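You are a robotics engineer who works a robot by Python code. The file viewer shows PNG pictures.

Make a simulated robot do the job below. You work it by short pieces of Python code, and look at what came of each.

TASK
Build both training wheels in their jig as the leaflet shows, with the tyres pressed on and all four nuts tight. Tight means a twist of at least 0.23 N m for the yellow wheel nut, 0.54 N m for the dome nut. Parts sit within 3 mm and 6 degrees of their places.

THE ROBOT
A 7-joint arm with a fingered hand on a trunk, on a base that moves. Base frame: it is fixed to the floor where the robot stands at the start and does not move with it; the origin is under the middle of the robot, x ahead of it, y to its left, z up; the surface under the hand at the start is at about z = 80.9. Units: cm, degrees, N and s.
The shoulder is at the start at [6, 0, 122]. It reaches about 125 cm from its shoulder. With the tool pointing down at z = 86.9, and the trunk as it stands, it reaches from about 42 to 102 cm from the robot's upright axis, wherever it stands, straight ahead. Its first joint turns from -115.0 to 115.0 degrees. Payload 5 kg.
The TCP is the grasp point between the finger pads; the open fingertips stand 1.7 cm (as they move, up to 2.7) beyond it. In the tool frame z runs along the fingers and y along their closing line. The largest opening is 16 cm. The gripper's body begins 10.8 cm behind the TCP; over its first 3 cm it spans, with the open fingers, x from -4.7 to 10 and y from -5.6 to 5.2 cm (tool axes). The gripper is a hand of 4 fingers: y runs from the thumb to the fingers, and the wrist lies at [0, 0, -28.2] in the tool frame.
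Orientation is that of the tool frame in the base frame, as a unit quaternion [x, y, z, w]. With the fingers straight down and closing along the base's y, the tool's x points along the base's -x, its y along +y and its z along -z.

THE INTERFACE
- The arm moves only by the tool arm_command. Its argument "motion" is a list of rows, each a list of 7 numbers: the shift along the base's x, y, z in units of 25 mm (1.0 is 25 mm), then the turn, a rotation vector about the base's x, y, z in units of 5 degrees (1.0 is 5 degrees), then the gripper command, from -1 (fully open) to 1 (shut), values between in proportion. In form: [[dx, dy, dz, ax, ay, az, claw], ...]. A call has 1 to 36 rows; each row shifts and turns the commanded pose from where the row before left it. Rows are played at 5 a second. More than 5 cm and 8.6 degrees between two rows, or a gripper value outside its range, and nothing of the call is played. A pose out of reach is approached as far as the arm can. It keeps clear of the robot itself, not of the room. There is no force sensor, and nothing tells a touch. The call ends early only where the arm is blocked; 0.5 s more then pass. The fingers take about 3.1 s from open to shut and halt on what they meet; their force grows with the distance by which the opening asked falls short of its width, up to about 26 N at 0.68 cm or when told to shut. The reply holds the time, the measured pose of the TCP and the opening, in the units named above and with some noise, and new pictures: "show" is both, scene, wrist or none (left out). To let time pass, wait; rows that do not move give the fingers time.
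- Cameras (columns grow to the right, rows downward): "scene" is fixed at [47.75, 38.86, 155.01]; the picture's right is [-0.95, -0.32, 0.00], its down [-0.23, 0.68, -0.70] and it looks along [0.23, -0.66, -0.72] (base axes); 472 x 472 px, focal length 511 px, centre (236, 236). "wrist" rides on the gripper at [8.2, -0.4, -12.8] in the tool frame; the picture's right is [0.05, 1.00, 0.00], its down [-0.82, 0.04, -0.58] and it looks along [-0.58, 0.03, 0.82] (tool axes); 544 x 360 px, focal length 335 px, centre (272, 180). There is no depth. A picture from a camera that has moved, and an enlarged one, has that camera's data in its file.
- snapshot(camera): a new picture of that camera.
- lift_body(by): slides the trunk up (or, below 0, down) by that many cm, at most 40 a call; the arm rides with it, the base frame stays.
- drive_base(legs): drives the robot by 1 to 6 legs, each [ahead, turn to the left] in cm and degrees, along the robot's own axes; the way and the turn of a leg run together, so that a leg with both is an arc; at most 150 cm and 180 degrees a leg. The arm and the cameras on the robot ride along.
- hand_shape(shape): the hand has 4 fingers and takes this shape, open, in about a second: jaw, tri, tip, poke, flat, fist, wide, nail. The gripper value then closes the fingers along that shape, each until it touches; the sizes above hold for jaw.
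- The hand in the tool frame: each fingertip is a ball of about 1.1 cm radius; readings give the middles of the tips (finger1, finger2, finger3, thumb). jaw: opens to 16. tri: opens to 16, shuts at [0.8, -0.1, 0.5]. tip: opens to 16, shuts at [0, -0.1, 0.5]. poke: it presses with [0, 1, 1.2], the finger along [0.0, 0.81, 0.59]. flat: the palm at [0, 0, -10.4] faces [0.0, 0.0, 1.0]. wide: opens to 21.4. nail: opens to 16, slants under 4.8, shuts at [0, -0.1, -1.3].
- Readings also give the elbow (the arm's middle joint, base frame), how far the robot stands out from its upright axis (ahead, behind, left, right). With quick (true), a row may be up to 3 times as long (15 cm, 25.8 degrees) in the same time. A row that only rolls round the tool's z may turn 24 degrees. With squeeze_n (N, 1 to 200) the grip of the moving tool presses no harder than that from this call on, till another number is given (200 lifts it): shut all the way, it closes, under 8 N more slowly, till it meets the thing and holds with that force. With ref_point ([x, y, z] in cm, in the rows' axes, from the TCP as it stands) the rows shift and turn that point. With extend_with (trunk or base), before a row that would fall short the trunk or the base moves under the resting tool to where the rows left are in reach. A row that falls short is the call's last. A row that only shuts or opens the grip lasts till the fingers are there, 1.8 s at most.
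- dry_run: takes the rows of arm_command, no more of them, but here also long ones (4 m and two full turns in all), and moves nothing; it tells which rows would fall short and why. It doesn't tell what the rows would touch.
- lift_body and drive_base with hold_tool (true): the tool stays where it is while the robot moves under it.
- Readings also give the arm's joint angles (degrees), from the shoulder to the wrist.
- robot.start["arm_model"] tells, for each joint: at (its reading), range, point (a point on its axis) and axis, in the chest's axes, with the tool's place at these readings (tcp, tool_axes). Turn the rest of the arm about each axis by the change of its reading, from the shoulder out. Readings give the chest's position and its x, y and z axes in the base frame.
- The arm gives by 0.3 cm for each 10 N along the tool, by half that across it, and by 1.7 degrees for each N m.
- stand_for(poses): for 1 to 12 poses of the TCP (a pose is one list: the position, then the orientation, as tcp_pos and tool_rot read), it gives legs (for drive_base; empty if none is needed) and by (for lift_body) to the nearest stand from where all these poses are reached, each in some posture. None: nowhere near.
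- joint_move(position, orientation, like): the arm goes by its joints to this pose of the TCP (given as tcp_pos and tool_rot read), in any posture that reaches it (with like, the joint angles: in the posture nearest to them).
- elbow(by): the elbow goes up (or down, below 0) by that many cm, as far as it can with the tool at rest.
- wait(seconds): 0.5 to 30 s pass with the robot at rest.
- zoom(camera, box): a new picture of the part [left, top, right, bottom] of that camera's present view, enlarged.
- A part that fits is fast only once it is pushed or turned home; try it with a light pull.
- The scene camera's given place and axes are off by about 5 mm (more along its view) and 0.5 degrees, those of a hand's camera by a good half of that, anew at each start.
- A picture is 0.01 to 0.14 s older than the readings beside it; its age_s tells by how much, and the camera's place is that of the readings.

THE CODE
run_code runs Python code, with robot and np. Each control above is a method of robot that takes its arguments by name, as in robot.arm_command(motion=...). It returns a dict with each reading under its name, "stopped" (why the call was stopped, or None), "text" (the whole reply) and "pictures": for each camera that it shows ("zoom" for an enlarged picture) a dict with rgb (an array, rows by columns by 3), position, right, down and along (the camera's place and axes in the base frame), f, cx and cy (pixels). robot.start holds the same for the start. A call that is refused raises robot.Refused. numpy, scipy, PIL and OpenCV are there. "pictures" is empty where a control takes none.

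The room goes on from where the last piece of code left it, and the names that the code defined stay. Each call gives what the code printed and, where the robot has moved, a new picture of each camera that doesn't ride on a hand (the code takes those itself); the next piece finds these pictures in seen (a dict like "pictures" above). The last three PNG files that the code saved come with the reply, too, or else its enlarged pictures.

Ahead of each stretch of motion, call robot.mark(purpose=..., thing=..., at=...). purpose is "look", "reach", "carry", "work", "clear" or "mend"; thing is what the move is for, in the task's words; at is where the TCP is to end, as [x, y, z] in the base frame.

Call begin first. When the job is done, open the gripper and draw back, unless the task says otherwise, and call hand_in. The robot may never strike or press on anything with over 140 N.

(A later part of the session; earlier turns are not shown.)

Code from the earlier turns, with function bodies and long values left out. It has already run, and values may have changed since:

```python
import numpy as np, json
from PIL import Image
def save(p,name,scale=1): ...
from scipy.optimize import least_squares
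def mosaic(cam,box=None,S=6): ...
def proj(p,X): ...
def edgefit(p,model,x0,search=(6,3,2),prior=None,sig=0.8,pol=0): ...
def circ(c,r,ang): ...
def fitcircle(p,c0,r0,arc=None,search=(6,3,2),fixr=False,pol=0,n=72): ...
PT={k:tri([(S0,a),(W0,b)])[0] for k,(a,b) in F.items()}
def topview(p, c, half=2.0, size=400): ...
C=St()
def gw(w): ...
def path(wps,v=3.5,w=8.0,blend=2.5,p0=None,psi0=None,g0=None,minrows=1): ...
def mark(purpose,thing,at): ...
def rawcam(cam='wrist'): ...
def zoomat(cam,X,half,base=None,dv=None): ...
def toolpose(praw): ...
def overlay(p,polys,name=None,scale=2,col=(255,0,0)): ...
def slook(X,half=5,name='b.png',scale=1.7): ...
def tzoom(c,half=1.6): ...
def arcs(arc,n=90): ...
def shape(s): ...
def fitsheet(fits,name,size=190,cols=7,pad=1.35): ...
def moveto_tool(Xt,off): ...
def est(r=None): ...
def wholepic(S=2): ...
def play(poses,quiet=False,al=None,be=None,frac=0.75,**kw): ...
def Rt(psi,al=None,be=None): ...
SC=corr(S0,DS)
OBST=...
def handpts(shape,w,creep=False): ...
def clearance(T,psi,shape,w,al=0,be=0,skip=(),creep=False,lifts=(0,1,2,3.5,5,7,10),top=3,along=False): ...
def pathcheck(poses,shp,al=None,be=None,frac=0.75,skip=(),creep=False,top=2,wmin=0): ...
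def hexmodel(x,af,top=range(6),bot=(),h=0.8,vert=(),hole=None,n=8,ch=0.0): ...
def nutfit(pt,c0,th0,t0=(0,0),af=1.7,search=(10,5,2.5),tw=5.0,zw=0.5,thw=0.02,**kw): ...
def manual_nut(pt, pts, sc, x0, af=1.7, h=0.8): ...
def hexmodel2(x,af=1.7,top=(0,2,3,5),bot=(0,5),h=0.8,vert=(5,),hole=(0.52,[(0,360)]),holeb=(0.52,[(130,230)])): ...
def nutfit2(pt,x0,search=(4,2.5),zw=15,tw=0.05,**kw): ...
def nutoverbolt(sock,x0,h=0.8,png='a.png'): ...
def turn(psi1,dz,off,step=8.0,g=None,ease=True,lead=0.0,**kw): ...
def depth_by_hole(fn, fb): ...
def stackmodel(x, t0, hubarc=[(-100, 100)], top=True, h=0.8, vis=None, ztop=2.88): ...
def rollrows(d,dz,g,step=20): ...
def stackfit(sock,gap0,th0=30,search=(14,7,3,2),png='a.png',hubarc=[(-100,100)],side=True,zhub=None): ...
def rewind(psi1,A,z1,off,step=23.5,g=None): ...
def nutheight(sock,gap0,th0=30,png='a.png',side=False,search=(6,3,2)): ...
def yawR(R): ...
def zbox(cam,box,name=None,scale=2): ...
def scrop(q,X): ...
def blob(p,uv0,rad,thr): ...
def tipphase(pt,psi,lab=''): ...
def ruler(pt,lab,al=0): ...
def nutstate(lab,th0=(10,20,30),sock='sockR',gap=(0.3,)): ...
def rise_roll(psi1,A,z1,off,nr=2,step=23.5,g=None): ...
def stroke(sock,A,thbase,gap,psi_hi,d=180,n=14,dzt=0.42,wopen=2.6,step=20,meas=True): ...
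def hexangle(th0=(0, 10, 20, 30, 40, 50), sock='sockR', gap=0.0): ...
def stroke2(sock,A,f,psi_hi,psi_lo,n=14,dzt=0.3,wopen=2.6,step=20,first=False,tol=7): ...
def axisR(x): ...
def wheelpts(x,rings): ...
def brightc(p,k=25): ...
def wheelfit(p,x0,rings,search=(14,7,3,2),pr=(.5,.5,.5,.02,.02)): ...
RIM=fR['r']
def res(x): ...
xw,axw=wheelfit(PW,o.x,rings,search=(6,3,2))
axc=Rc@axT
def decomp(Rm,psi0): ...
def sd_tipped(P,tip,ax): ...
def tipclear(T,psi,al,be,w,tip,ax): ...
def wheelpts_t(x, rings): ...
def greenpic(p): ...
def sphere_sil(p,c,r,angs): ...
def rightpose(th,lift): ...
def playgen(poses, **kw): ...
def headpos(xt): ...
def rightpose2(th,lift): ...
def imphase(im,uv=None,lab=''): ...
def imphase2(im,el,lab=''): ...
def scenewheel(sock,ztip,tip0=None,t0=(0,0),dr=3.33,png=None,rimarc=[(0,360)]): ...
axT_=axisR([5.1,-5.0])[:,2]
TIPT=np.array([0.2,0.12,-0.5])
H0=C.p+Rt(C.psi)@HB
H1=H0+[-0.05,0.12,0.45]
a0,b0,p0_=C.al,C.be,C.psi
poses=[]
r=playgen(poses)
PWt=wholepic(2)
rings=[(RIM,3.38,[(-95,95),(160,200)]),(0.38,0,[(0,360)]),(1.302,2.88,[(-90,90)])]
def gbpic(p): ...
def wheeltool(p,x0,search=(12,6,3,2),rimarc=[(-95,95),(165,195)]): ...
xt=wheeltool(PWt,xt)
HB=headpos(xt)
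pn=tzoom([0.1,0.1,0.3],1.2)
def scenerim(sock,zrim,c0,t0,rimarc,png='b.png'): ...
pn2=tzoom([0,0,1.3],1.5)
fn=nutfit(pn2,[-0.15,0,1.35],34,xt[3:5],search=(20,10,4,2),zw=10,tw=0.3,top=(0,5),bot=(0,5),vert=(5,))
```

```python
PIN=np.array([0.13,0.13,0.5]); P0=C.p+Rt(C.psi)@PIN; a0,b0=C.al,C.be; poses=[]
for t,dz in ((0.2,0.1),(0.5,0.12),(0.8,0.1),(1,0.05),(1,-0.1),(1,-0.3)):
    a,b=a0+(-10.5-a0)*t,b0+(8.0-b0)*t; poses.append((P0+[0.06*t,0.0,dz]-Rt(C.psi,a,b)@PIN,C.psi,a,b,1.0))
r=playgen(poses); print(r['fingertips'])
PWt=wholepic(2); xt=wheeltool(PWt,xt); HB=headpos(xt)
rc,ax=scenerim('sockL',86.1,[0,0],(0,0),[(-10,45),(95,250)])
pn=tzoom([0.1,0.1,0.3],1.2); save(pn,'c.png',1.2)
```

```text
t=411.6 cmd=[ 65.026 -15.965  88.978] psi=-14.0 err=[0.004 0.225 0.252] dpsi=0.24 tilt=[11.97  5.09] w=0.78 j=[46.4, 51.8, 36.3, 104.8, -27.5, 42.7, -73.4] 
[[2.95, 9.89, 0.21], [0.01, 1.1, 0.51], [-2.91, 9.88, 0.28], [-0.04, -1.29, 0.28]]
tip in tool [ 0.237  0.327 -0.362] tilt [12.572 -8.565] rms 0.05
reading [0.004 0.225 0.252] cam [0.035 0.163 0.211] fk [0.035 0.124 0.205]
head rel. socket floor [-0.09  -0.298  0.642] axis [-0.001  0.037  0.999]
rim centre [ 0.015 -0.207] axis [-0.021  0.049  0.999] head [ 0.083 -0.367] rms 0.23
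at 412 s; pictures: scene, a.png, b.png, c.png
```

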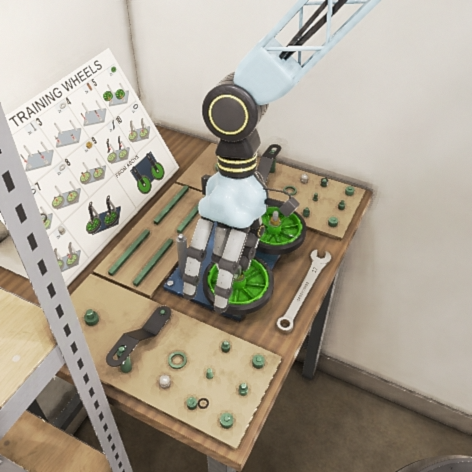

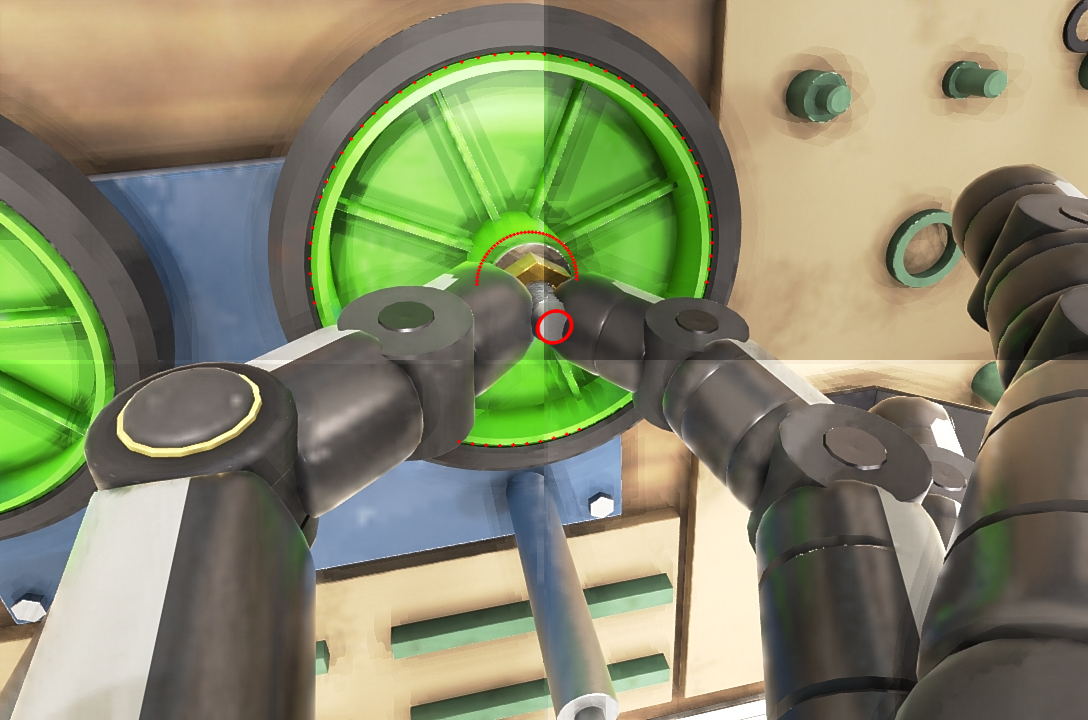

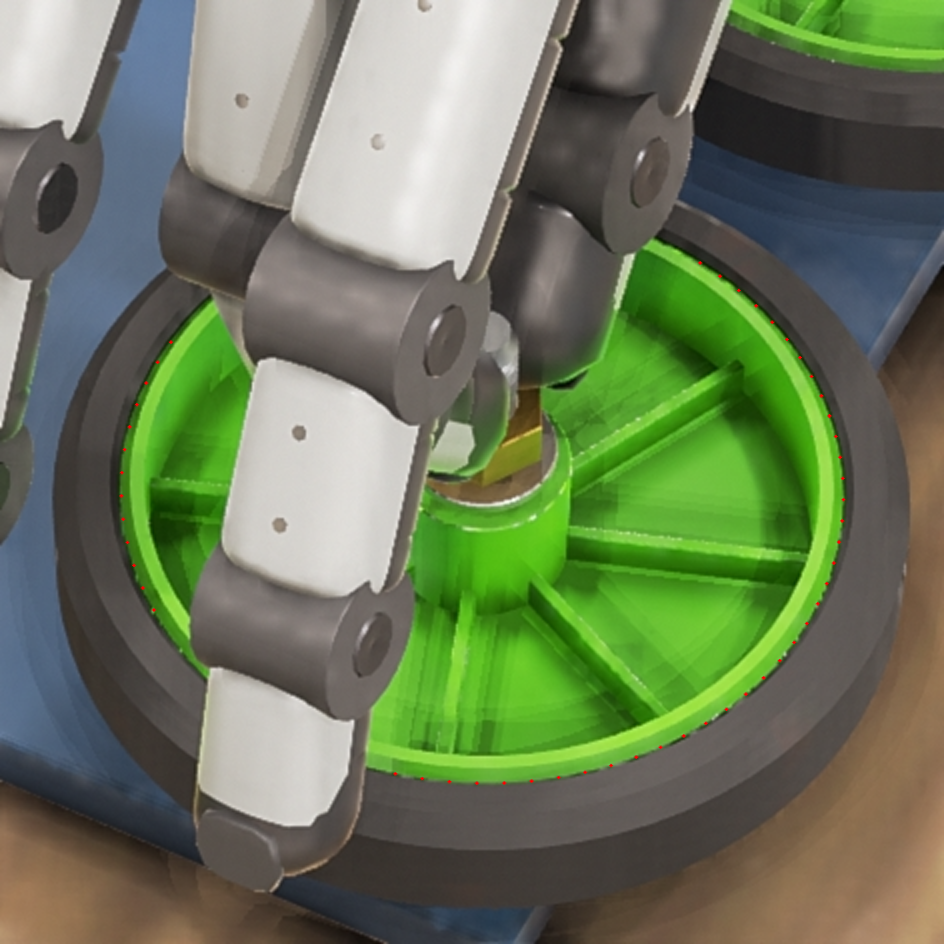

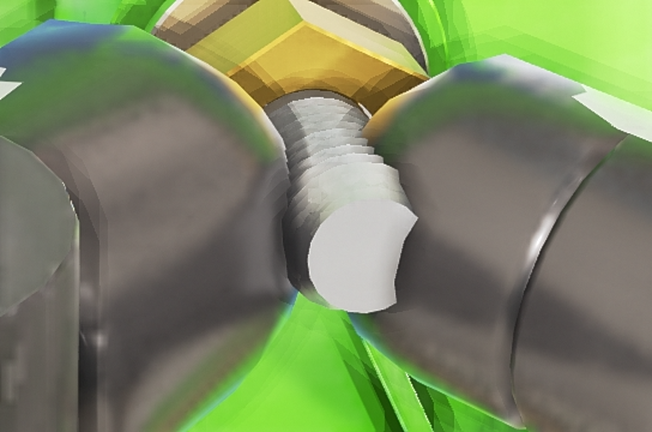

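```python
p0=C.p.copy()
seq=[(0,0.03,0.2),(0,0.18,0.24),(0,0.33,0.22),(0,0.45,0.16),(0,0.42,0.0),(0,0.34,-0.15)]
r=play([(p0+d,C.psi,1.0) for d in seq]); print(r['fingertips'])
PWt=wholepic(2); xt=wheeltool(PWt,xt); HB=headpos(xt)
rc,ax=scenerim('sockL',86.1,[0,0],(0,0),[(-10,45),(95,250)])
pn=tzoom([0.1,0.1,0.3],1.2); save(pn,'c.png',1.2)
```

```text
t=413.1 cmd=[ 65.026 -15.625  88.828] psi=-14.0 err=[-0.096  0.125  0.052] dpsi=0.24 tilt=[11.98  5.21] w=0.69 j=[46.1, 51.7, 36.2, 105.1, -27.4, 42.5, -73.0] 
[[3.03, 10.98, -0.38], [-0.02, 1.2, 0.51], [-2.96, 11.11, -0.52], [-0.04, -1.29, 0.28]]
tip in tool [ 0.402  0.471 -0.314] tilt [ 16.794 -12.204] rms 0.11
reading [-0.096  0.125  0.052] cam [-0.008  0.314  0.161] fk [-0.286  0.109  0.207]
head rel. socket floor [-0.082 -0.336  0.465] axis [-0.045  0.124  0.991]
rim centre [-0.101  0.19 ] axis [-0.067  0.143  0.988] head [ 0.117 -0.277] rms 0.03
at 413 s; pictures: scene, a.png, b.png, c.png
```

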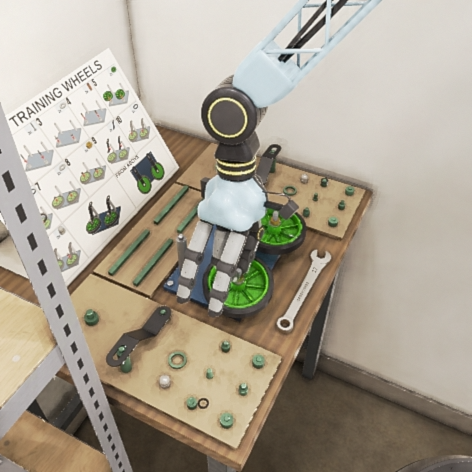

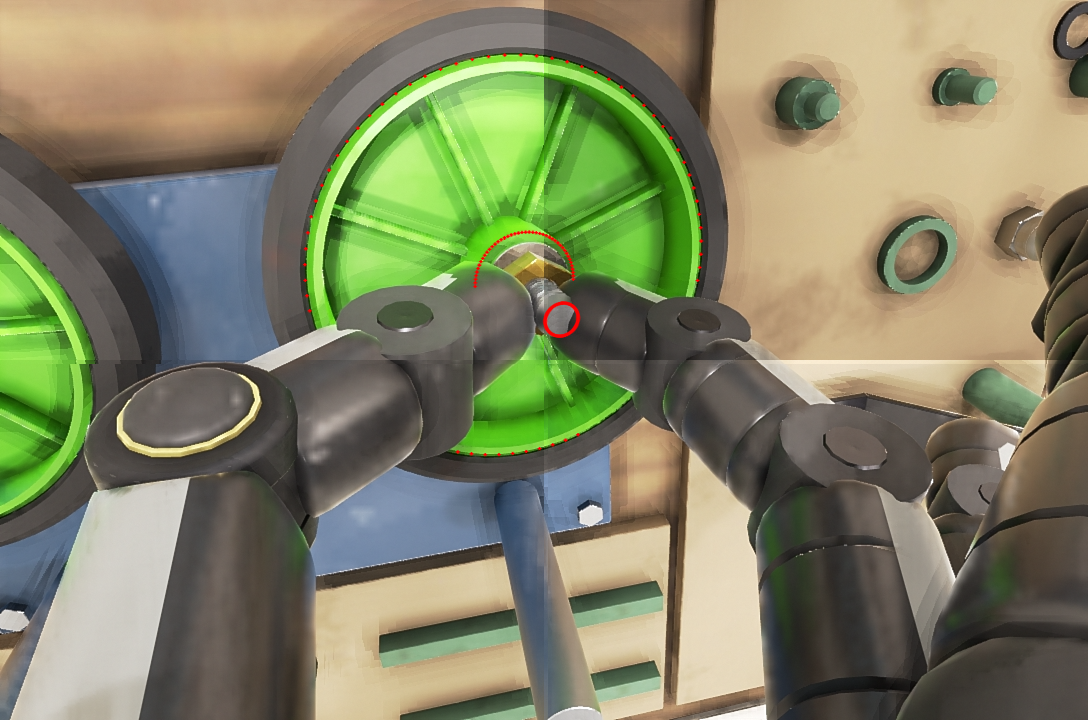

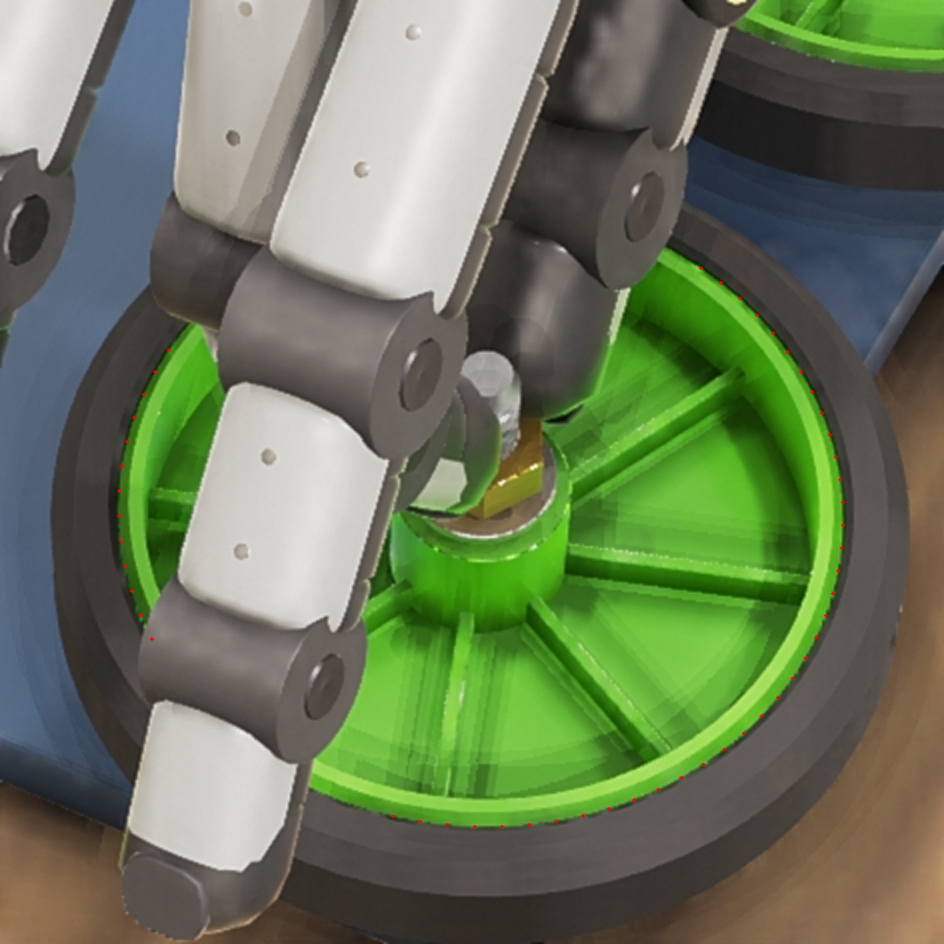

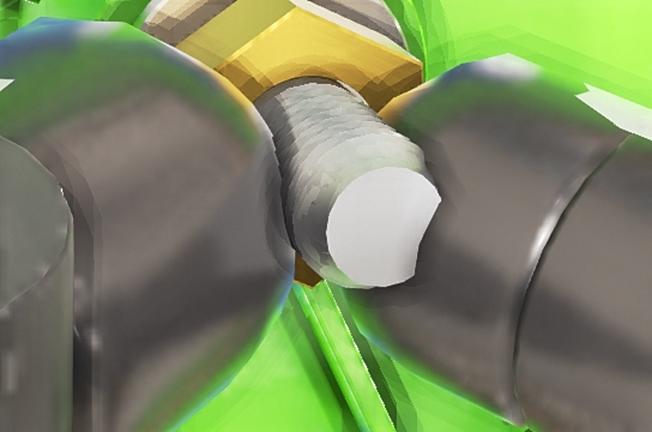

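```python
p=zoomat('scene',PT['sockL'],2); 
uv=proj(SC,PT['sockL'])[0]; print(SC['rgb'].shape,uv)
Image.fromarray(topview(SC,PT['sockL'],2.2,400)).save('c.png')
PIN=np.array([0.3,0.2,0.5]); P0=C.p+Rt(C.psi)@PIN; P1_=np.array([63.88,-12.72,87.62]); print(P0,P1_)
a0,b0=C.al,C.be; poses=[]
for t in (0.12,0.3,0.5,0.7,0.87,1.0):
    a,b=a0+(12-a0)*t,b0+(-16-b0)*t; Pq=P0+(P1_-P0)*t; Pq[2]=P0[2]+(P1_[2]-P0[2])*t**1.6
    poses.append((Pq-Rt(C.psi,a,b)@PIN,C.psi,a,b,1.0))
    print(Pq,clearance(poses[-1][0],C.psi,'tip',1,a,b,lifts=(0,),creep=True,skip=('wheelL','yL'),top=2))
print(tipclear(poses[-1][0],C.psi,12,-16,2.8,np.array([63.68,-12.18,88.44]),axc))
```

```text
(2832, 2832, 3) [1427.406 1746.305]
[ 64.742 -15.261  88.419] [ 63.88 -12.72  87.62]
[ 64.638 -14.957  88.392] [(3.65, 'socks', 'thumb'), (5.65, 'plate', 'thumb')]
[ 64.483 -14.499  88.302] [(3.72, 'socks', 'thumb'), (5.23, 'pgL1', 'creep')]
[ 64.311 -13.991  88.155] [(3.75, 'socks', 'thumb'), (4.09, 'pgL1', 'creep')]
[ 64.139 -13.482  87.967] [(2.95, 'pgL1', 'creep'), (3.65, 'socks', 'mid')]
[ 63.992 -13.05   87.78 ] [(2.01, 'pgL1', 'creep'), (3.22, 'slpL', 'idle')]
[ 63.88 -12.72  87.62] [(1.35, 'pgL1', 'creep'), (2.25, 'slpL', 'idle')]
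[(0.47, 'hub'), (0.57, 'nut'), (0.63, 'shank')]
at 413 s; pictures: c.png
```

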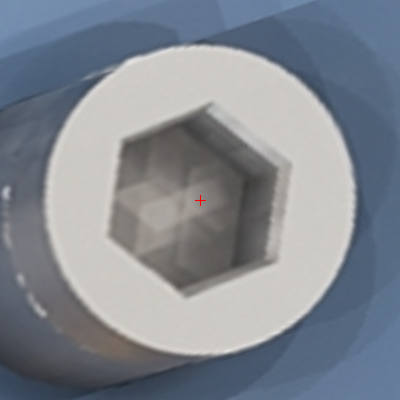

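```python
r=playgen(poses,squeeze_n=7); print(r['fingertips'])
PWt=wholepic(2); save(PWt,'a.png',1)
slook(PT['sockL']+[0,1,2],9,'b.png',2)
```

```text
t=415.4 cmd=[ 64.001 -12.837  88.213] psi=-14.0 err=[-0.081  0.117  0.017] dpsi=0.01 tilt=[-15.25 -12.22] w=0.64 j=[4.5, 39.5, -1.4, 124.3, -81.2, 13.5, -2.3] 
[[2.93, 10.46, -0.04], [-0.01, 0.92, 0.48], [-2.99, 10.58, -0.11], [0.06, -1.49, 0.55]]
at 415 s; pictures: scene, a.png, b.png
```

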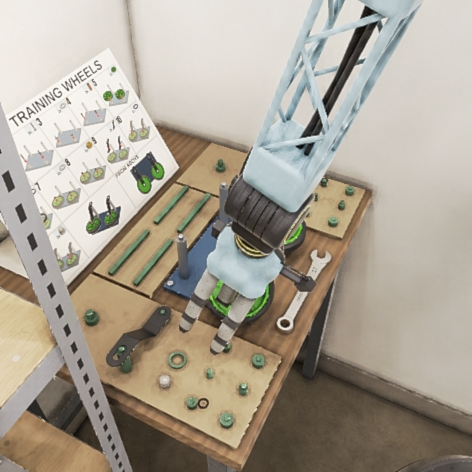

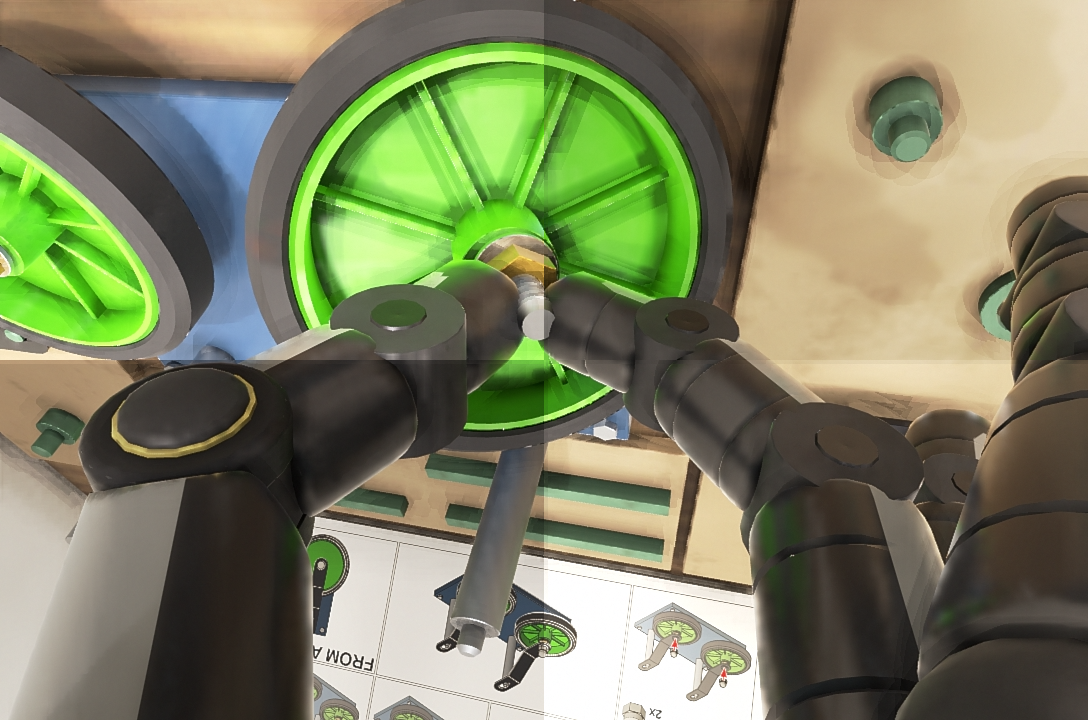

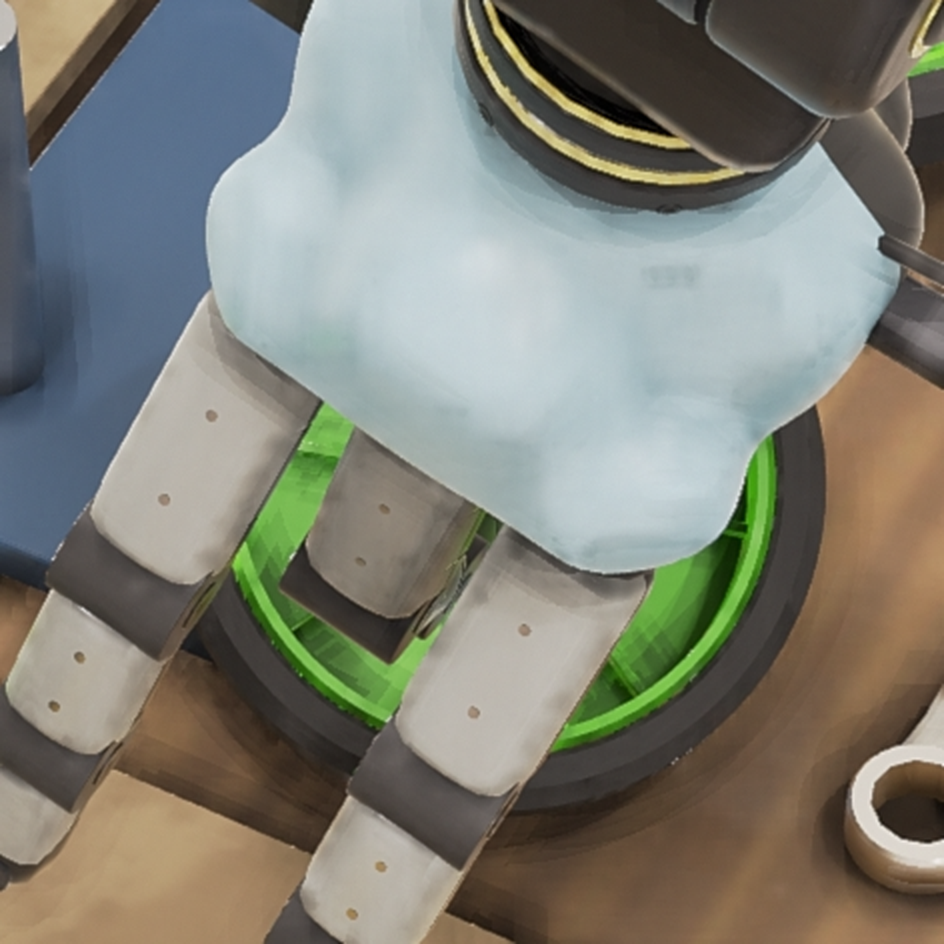

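```python
r=play([(C.p.copy(),C.psi,gw(2.8))]); print(r['fingertips'])
PW=mosaic('wrist',S=2)
def wheelbase(p,x0,rimarc=[(0,360)],png='a.png',search=(14,7,3,2)):
    rg=[(RIM,3.38,rimarc),(0.38,0,[(0,360)])]; x0=np.array(x0,float)
    x,rms,e=edgefit(gbpic(p),lambda x:wheelpts(x,rg),x0,search,prior=lambda x:(x-x0)*[.5,.5,.5,.02,.02]); ax=axisR(x[3:5])[:,2]
    print('tip',x[:3],'axis',ax,'tilt',np.degrees(np.arccos(ax[2])).round(1),'dir',np.degrees(np.arctan2(ax[1],ax[0])).round(0),'head rel. floor',x[:3]-6.64*ax-(PT['sockL']-[0,0,.66]),'rms',round(rms,2))
    overlay(p,[wheelpts(x,rg)[0]],png,1); return x,ax
xw2,axw2=wheelbase(PW,xw+[0.1,-0.1,0,0,0],rimarc=[(70,270)],search=(20,10,4,2))
```

```text
t=417.1 cmd=[ 64.001 -12.837  88.213] psi=-14.0 err=[-0.271  0.257 -0.213] dpsi=0.13 tilt=[-15.13 -12.26] w=2.93 j=[4.2, 39.7, -1.7, 124.3, -81.8, 13.2, -1.6] 
[[2.96, 12.34, -1.34], [0.02, 2.36, 0.55], [-3.01, 12.36, -1.18], [-0.03, -2.69, 0.44]]
tip [ 63.749 -12.499  88.784] axis [-0.202  0.507  0.838] tilt 33.1 dir 112.0 head rel. floor [ 0.145 -0.43   0.84 ] rms 0.32
at 417 s; pictures: scene, a.png
```

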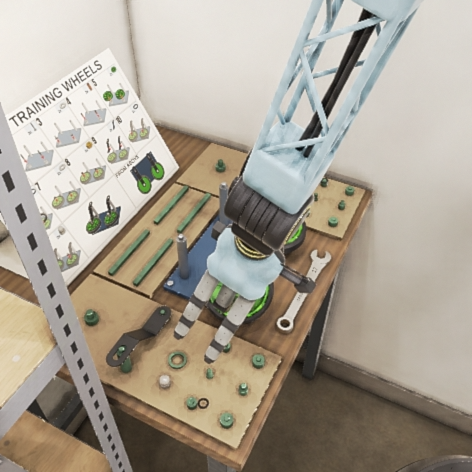

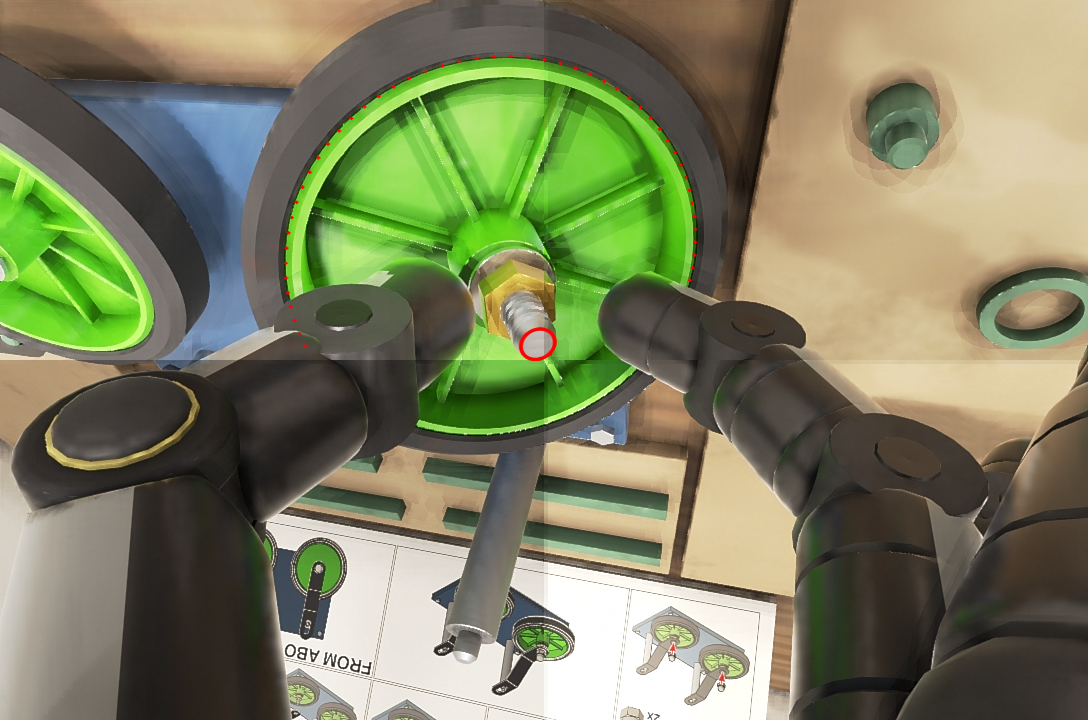

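```python
axw2=axw2/np.linalg.norm(axw2); Wc=xw2[:3]-4.5*axw2; print(Wc)
def coax(psi,ax):
    o=least_squares(lambda v:Rt(psi,v[0],v[1])[:,2]+ax,[0,-30]); return o.x
for psi in (-75,-68,-62,-56):
    a,b=coax(psi,axw2); T=Wc-Rt(psi,a,b)@np.array([0,-0.1,0.9])
    print(psi,round(a,1),round(b,1),T,clearance(T,psi,'jaw',15.2,a,b,skip=('wheelL','yL','yR'),lifts=(0,2,4,7),along=True,top=3))
    H,nm=handpts('jaw',15.2); P=H[:,:3]@Rt(psi,a,b).T+T; print('   lowest',(P[:,2]-H[:,3]).min().round(2),P[(P[:,2]-H[:,3]).argmin()])
for psi in (-60,-50,-45,-40,-30):
    T=np.r_[PT['sockL'][:2],84.5+0.9]
    print(psi,[clearance(T,psi,'jaw',w,0,0,skip=('wheelL','yL','yR'),lifts=(0,2,4,7),top=2) for w in (12.6,14.5)])
print([ (round(l[0],1),np.round(l[1],1),round(l[2]),l[3],l[6]) for l in C.log if 11<l[6]<13.2][:14])
```

```text
[ 64.659 -14.78   85.013]
-75 -3.9 -32.9 [ 64.573 -14.296  85.774] [(1.4, 'posts', 'outer'), (2.18, 'brL', 'outer'), (2.52, 'supL', 'outer')]
   lowest 83.12 [72.416 -9.741 84.218]
-68 0.1 -33.1 [ 64.57  -14.286  85.767] [(1.84, 'brL', 'outer'), (2.1, 'posts', 'outer'), (2.19, 'supL', 'outer')]
   lowest 82.52 [71.794 -9.005 83.623]
-62 3.6 -32.9 [ 64.566 -14.279  85.761] [(1.87, 'brL', 'outer'), (2.23, 'supL', 'outer'), (2.76, 'plate', 'mid')]
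   lowest 82.03 [71.175 -8.44  83.132]
-56 7.0 -32.3 [ 64.561 -14.271  85.756] [(2.24, 'brL', 'outer'), (2.62, 'supL', 'outer'), (2.65, 'plate', 'mid')]
   lowest 81.56 [70.484 -7.943 82.664]
-60 [[(1.8, 'posts', 'outer'), (2.42, 'plate', 'outer')], [(1.78, 'posts', 'outer'), (2.42, 'plate', 'outer')]]
-50 [[(2.42, 'plate', 'outer'), (3.17, 'posts', 'outer')], [(2.42, 'plate', 'outer'), (3.16, 'posts', 'outer')]]
-45 [[(2.42, 'plate', 'outer'), (2.71, 'wheelR', 'thumb')], [(2.45, 'wheelR', 'thumb'), (2.5, 'plate', 'outer')]]
-40 [[(2.0, 'wheelR', 'thumb'), (2.47, 'plate', 'outer')], [(1.64, 'wheelR', 'thumb'), (2.69, 'plate', 'outer')]]
-30 [[(0.79, 'wheelR', 'thumb'), (2.47, 'plate', 'thumb')], [(0.28, 'wheelR', 'thumb'), (2.42, 'pgL1', 'outer')]]
[(99.3, array([87.6, -2.4, 88.3]), -8, np.float64(-0.6000000000000001), 12.88), (110.6, array([ 65. , -15.3,  85.4]), -8, -0.575, 12.68), (114.4, array([ 80.7, -50. ,  88.3]), -8, np.float64(-0.575), 12.7), (137.3, array([ 62.7, -31.1,  85.2]), -8, -0.6000000000000001, 12.86), (142.7, array([ 83.5, -33.9,  83.8]), -8, 1.0, 12.16), (143.7, array([ 83.5, -33.9,  83.8]), -8, 1.0, 11.33), (147.2, array([ 62.8, -31.2,  88.4]), -8, np.float64(1.0), 11.13), (148.7, array([ 62.7, -31.1,  86.7]), -8, 1, 11.05), (159.9, array([ 85.6, -18.5,  83.6]), -8, 1.0, 11.57), (160.9, array([ 85.6, -18.5,  83.6]), -8, 1.0, 11.15), (164.4, array([ 65.1, -15.4,  88. ]), -8, np.float64(1.0), 11.13), (172.7, array([ 65.3, -15.5,  86.8]), -8, 1.0, 11.35)]
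at 417 s; pictures: none, as the robot has not moved
```

```python
import inspect
p=slook(PT['sockL']+[0,0,2],10,'b.png',1.8)
w=rawcam('wrist'); save(w,'a.png',1.6)
print(list(OBST.keys()))
```

```text
['ringR', 'ringL', 'dR', 'dL', 'yL', 'yR', 'kR', 'kL', 'pegkL', 'brR', 'brL', 'supR', 'supL', 'wheelL', 'wheelR', 'socks', 'posts', 'plate', 'wall', 'upright', 'board', 'pgR1', 'pgL1', 'pgL2', 'pgL3', 'pgL4', 'slpL', 'slpR', 'pgR2', 'pgR3']
at 417 s; pictures: b.png, a.png
```

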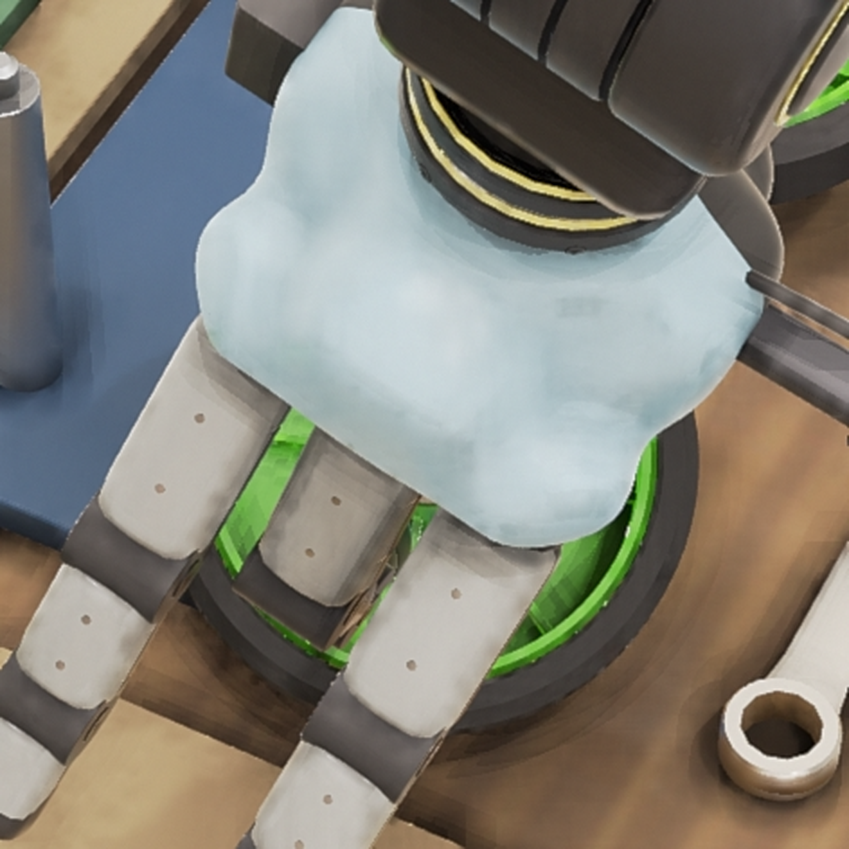

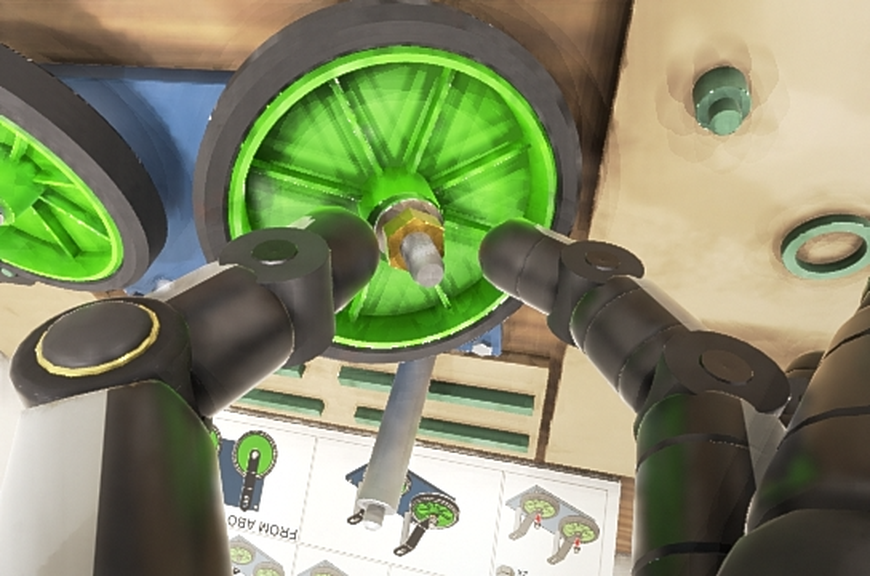

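```python
print(Wc,axw2)
psiG=-62; alG,beG=coax(psiG,axw2); print(alG,beG)
Th=Wc+axw2*8.0
ps=path([(C.p+axw2*2.2,-18,gw(5)),(Th,psiG,gw(14))],v=1.2,w=7,blend=1)
_=pathcheck(ps,'tip',alG,beG,frac=1,skip=('yL','yR','wheelL','socks'),top=3)
t0=np.array([C.al,C.be]); t1=np.array([alG,beG])
for k,(q,a,g) in enumerate(ps):
    nt=t0+(t1-t0)*(k+1)/len(ps); print(k,tipclear(q,a,nt[0],nt[1],8*(1-g),np.array([63.75,-12.5,88.7]),axw2))
```

```text
[ 64.659 -14.78   85.013] [-0.202  0.507  0.838]
3.6037088343120636 -32.88610555678608
0 [ 63.9 -12.5  88.7] -15 [ 11.2 -17.7] [(2.8, 'slpL', 'idle'), (4.55, 'pgL1', 'idle'), (4.79, 'mat', 'idle')]
1 [ 63.7 -12.   89.6] -18 [ 10.3 -19.4] [(3.77, 'slpL', 'idle'), (5.66, 'pgL1', 'idle'), (5.77, 'mat', 'idle')]
2 [ 63.5 -11.7  90.1] -24 [  9.5 -21.1] [(4.51, 'slpL', 'idle'), (5.69, 'brL', 'idle'), (5.78, 'pgL1', 'mid')]
3 [ 63.4 -11.5  90.5] -31 [  8.6 -22.8] [(5.27, 'slpL', 'idle'), (5.83, 'brL', 'idle'), (6.03, 'pgL1', 'mid')]
4 [ 63.3 -11.3  90.8] -37 [  7.8 -24.4] [(6.13, 'slpL', 'idle'), (6.24, 'brL', 'idle'), (6.25, 'dL', 'idle')]
5 [ 63.3 -11.2  91. ] -43 [  7.  -26.1] [(5.97, 'brL', 'idle'), (6.58, 'dL', 'idle'), (6.9, 'pgL1', 'mid')]
6 [ 63.2 -11.   91.2] -49 [  6.1 -27.8] [(5.39, 'brL', 'idle'), (7.0, 'supL', 'idle'), (7.12, 'dL', 'idle')]
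7 [ 63.1 -10.9  91.5] -55 [  5.3 -29.5] [(5.13, 'brL', 'idle'), (6.81, 'supL', 'idle'), (7.68, 'ringL', 'idle')]
8 [ 63.1 -10.8  91.6] -60 [  4.4 -31.2] [(5.17, 'brL', 'idle'), (6.86, 'supL', 'idle'), (8.01, 'ringL', 'idle')]
9 [ 63.  -10.7  91.7] -62 [  3.6 -32.9] [(5.29, 'brL', 'idle'), (6.96, 'supL', 'idle'), (8.24, 'ringL', 'idle')]
0 [(0.59, 'nut'), (0.77, 'hub'), (1.01, 'shank')]
1 [(1.5, 'nut'), (1.62, 'shank'), (1.86, 'hub')]
2 [(2.34, 'rim'), (2.4, 'shank'), (2.45, 'nut')]
3 [(2.68, 'rim'), (3.15, 'shank'), (3.28, 'nut')]
4 [(3.09, 'rim'), (3.8, 'ribs'), (3.91, 'shank')]
5 [(3.52, 'rim'), (4.34, 'ribs'), (4.68, 'shank')]
6 [(4.05, 'rim'), (5.0, 'ribs'), (5.48, 'shank')]
7 [(4.72, 'rim'), (5.76, 'ribs'), (6.3, 'shank')]
8 [(5.23, 'rim'), (6.31, 'ribs'), (6.83, 'shank')]
9 [(5.36, 'rim'), (6.45, 'ribs'), (7.04, 'shank')]
at 417 s; pictures: none, as the robot has not moved
```

```python
mark('mend','left wheel',Th)
play(ps,al=alG,be=beG,frac=1)
shape('jaw')
p=wholepic(2); 
base=rawcam(); tp,R=toolpose(base); tipW=np.array([63.75,-12.5,88.7])
print('pred tip in tool',R.T@(tipW-tp), 'axis',R.T@axw2)
x=wheeltool(p,np.r_[R.T@(tipW-tp),0,0],rimarc=[(0,360)])
s=slook(PT['sockL']+[0,0,2],10,'b.png',1.8)
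```

```text
t=419.6 cmd=[ 63.041 -10.724  91.716] psi=-62.0 err=[-0.161  0.314 -0.196] dpsi=0.26 tilt=[-29.05 -11.56] w=8.47 j=[-7.8, 38.8, -4.2, 125.4, -80.3, 29.2, 52.8] 
pred tip in tool [-0.426  0.037  3.621] axis [ 0.002  0.    -1.   ]
tip in tool [-0.345  0.036  3.775] tilt [1.179 1.445] rms 0.51
at 420 s; pictures: scene, a.png, b.png
```

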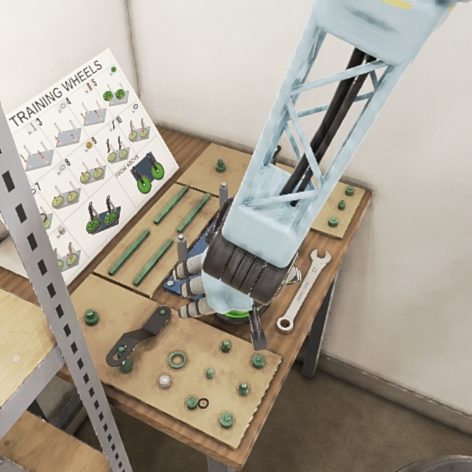

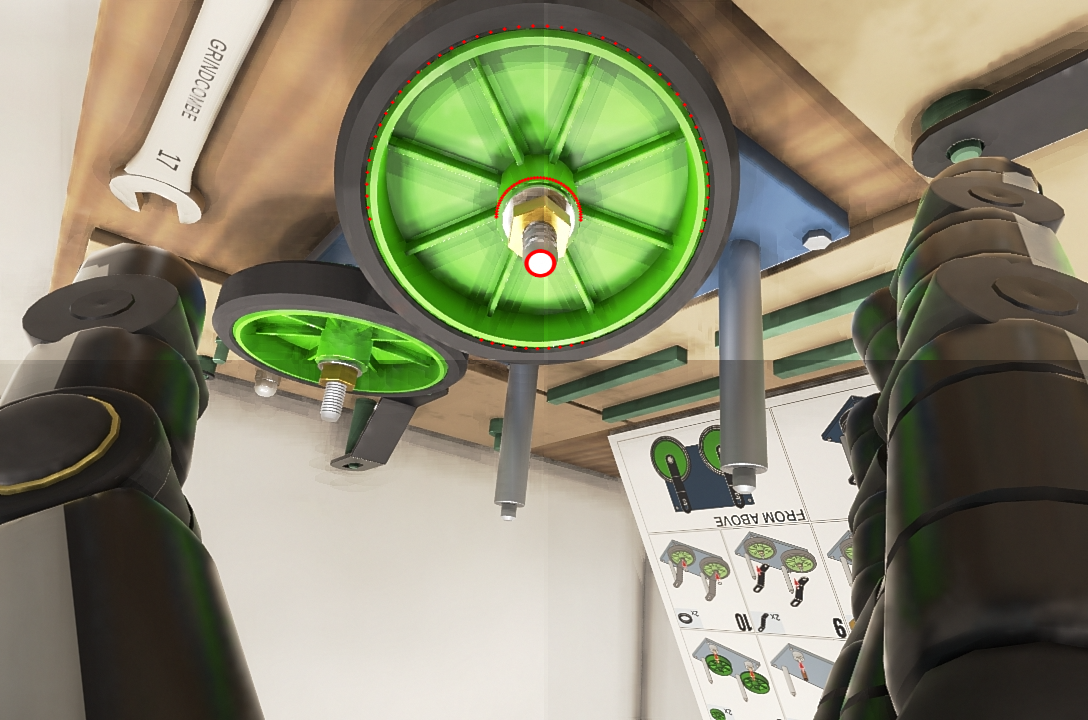

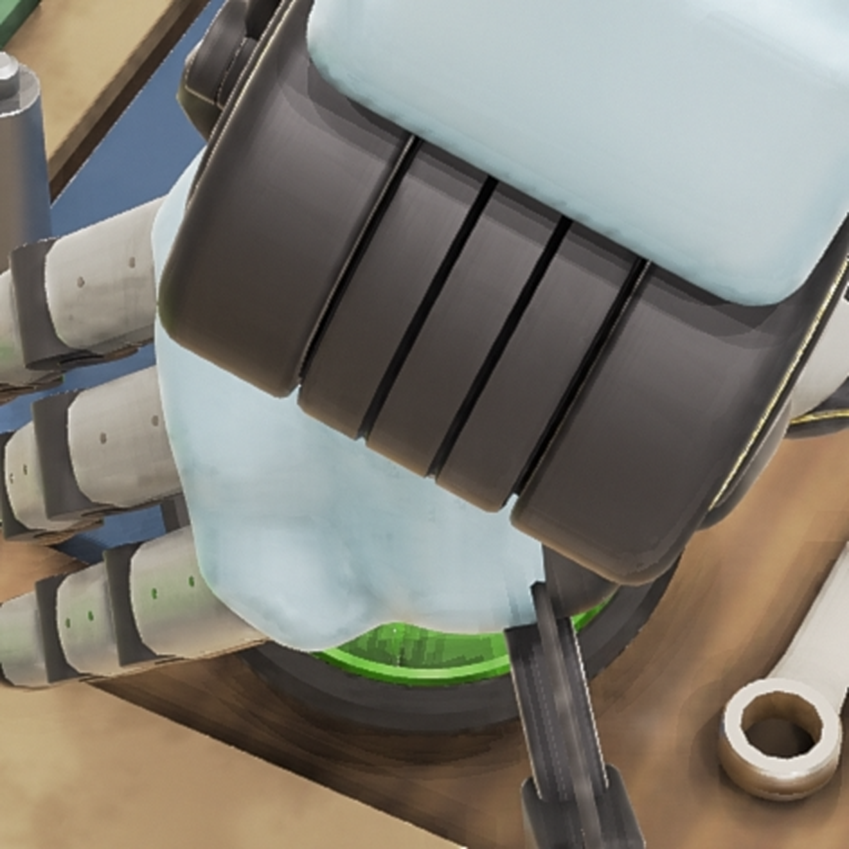

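```python
xt0=x.copy(); 
r=C.last; print(r['tcp_pos'],C.p, tp)
headpos(xt0)
```

```text
[62.89, -10.4, 91.49] [ 63.041 -10.724  91.716] [ 62.812 -10.376  91.511]
reading [-0.151  0.324 -0.226] cam [-0.23   0.348 -0.206] fk [-0.169  0.198 -0.237]
head rel. socket floor [-0.037 -0.387  0.444] axis [-0.173  0.498  0.85 ]
at 420 s; pictures: none, as the robot has not moved
```

```python
axt=axisR(xt0[3:5])[:,2]; Wt=xt0[:3]+[0.09,0,0]+4.4*axt
Tg=moveto_tool(Wt,[0,-0.1,0.8])+np.array([-0.08,0.15,-0.05])
print(Wt,Tg)
axn=-(Rt(C.psi)@axt); axm=(axn+axw2)/2; axm/=np.linalg.norm(axm); alG,beG=coax(psiG,axm); print(alG,beG)
print(clearance(Tg,psiG,'jaw',15,alG,beG,skip=('yL','yR','wheelL','socks'),along=True,top=5))
mark('mend','left wheel',Tg)
play(path([(Tg,psiG,gw(15))],v=1.8),al=alG,be=beG)
p=wholepic(2); base=rawcam(); tp,R=toolpose(base)
x=wheeltool(p,np.r_[-0.1,0,-3.6,0.5,0.5],rimarc=[(-70,70)])
headpos(x); print(C.last['fingertips'])
```

```text
[-0.144 -0.054  8.172] [ 64.552 -14.397  85.565]
4.229910842392285 -32.15806825130555
[(1.79, 'brL', 'outer'), (2.15, 'supL', 'outer'), (2.42, 'plate', 'mid'), (2.7, 'posts', 'outer'), (5.3, 'ringL', 'outer')]
t=422.1 cmd=[ 64.552 -14.397  85.565] psi=-62.0 err=[-0.192  0.297 -0.255] dpsi=0.05 tilt=[-28.86 -10.66] w=15.27 j=[-6.4, 46.8, -7.4, 121.3, -87.8, 25.2, 58.9] 
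tip in tool [-0.358 -0.034 -3.595] tilt [ 1.53  -0.892] rms 0.19
reading [-0.192  0.297 -0.255] cam [-0.063  0.505 -0.181] fk [-0.152  0.217 -0.235]
head rel. socket floor [ 0.008 -0.52   0.607] axis [-0.171  0.526  0.833]
[[3.05, 8.74, 0.72], [0.04, 8.59, 0.77], [-3.03, 8.63, 0.69], [-0.01, -8.72, 0.49]]
at 422 s; pictures: scene, a.png
```

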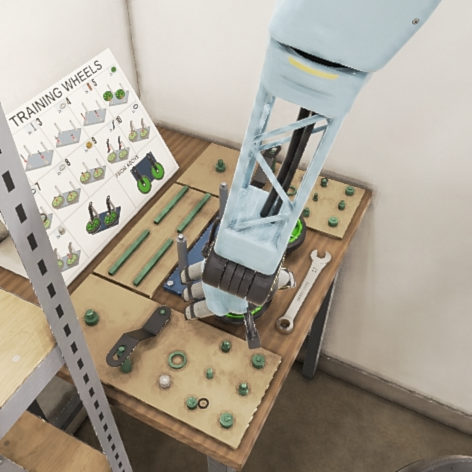

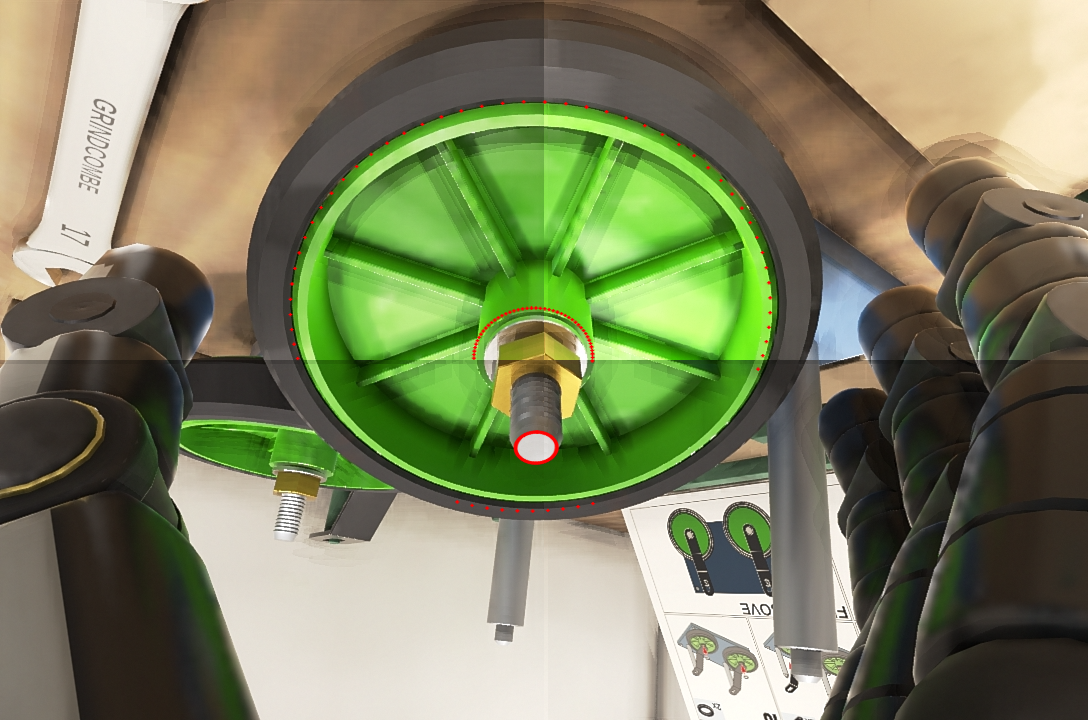

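```python
q=C.p+Rt(C.psi)@np.array([-0.25,-0.03,0.05])
play([(q,C.psi,gw(14)),(q,C.psi,1.0),(q,C.psi,1.0)],squeeze_n=18)
print(C.last['fingertips'])
p=wholepic(2)
x=wheeltool(p,np.r_[-0.1,0,-3.6,1,-0.5],rimarc=[(-95,95),(165,195)])
headpos(x)
```

```text
t=424.2 cmd=[ 64.638 -14.62   85.658] psi=-62.0 err=[-0.178  0.3   -0.228] dpsi=-0.05 tilt=[-28.81 -10.54] w=11.53 j=[-6.2, 46.8, -7.5, 121.2, -87.8, 25.1, 58.6] 
[[2.94, 6.47, 0.59], [-0.07, 7.15, 0.64], [-2.97, 6.4, 0.7], [0.0, -7.29, 0.31]]
tip in tool [-0.21  -0.136 -3.598] tilt [0.066 1.732] rms 0.39
reading [-0.178  0.3   -0.228] cam [-0.196  0.298 -0.239] fk [-0.191  0.164 -0.285]
head rel. socket floor [-0.087 -0.463  0.43 ] axis [-0.174  0.48   0.86 ]
at 424 s; pictures: scene, a.png
```

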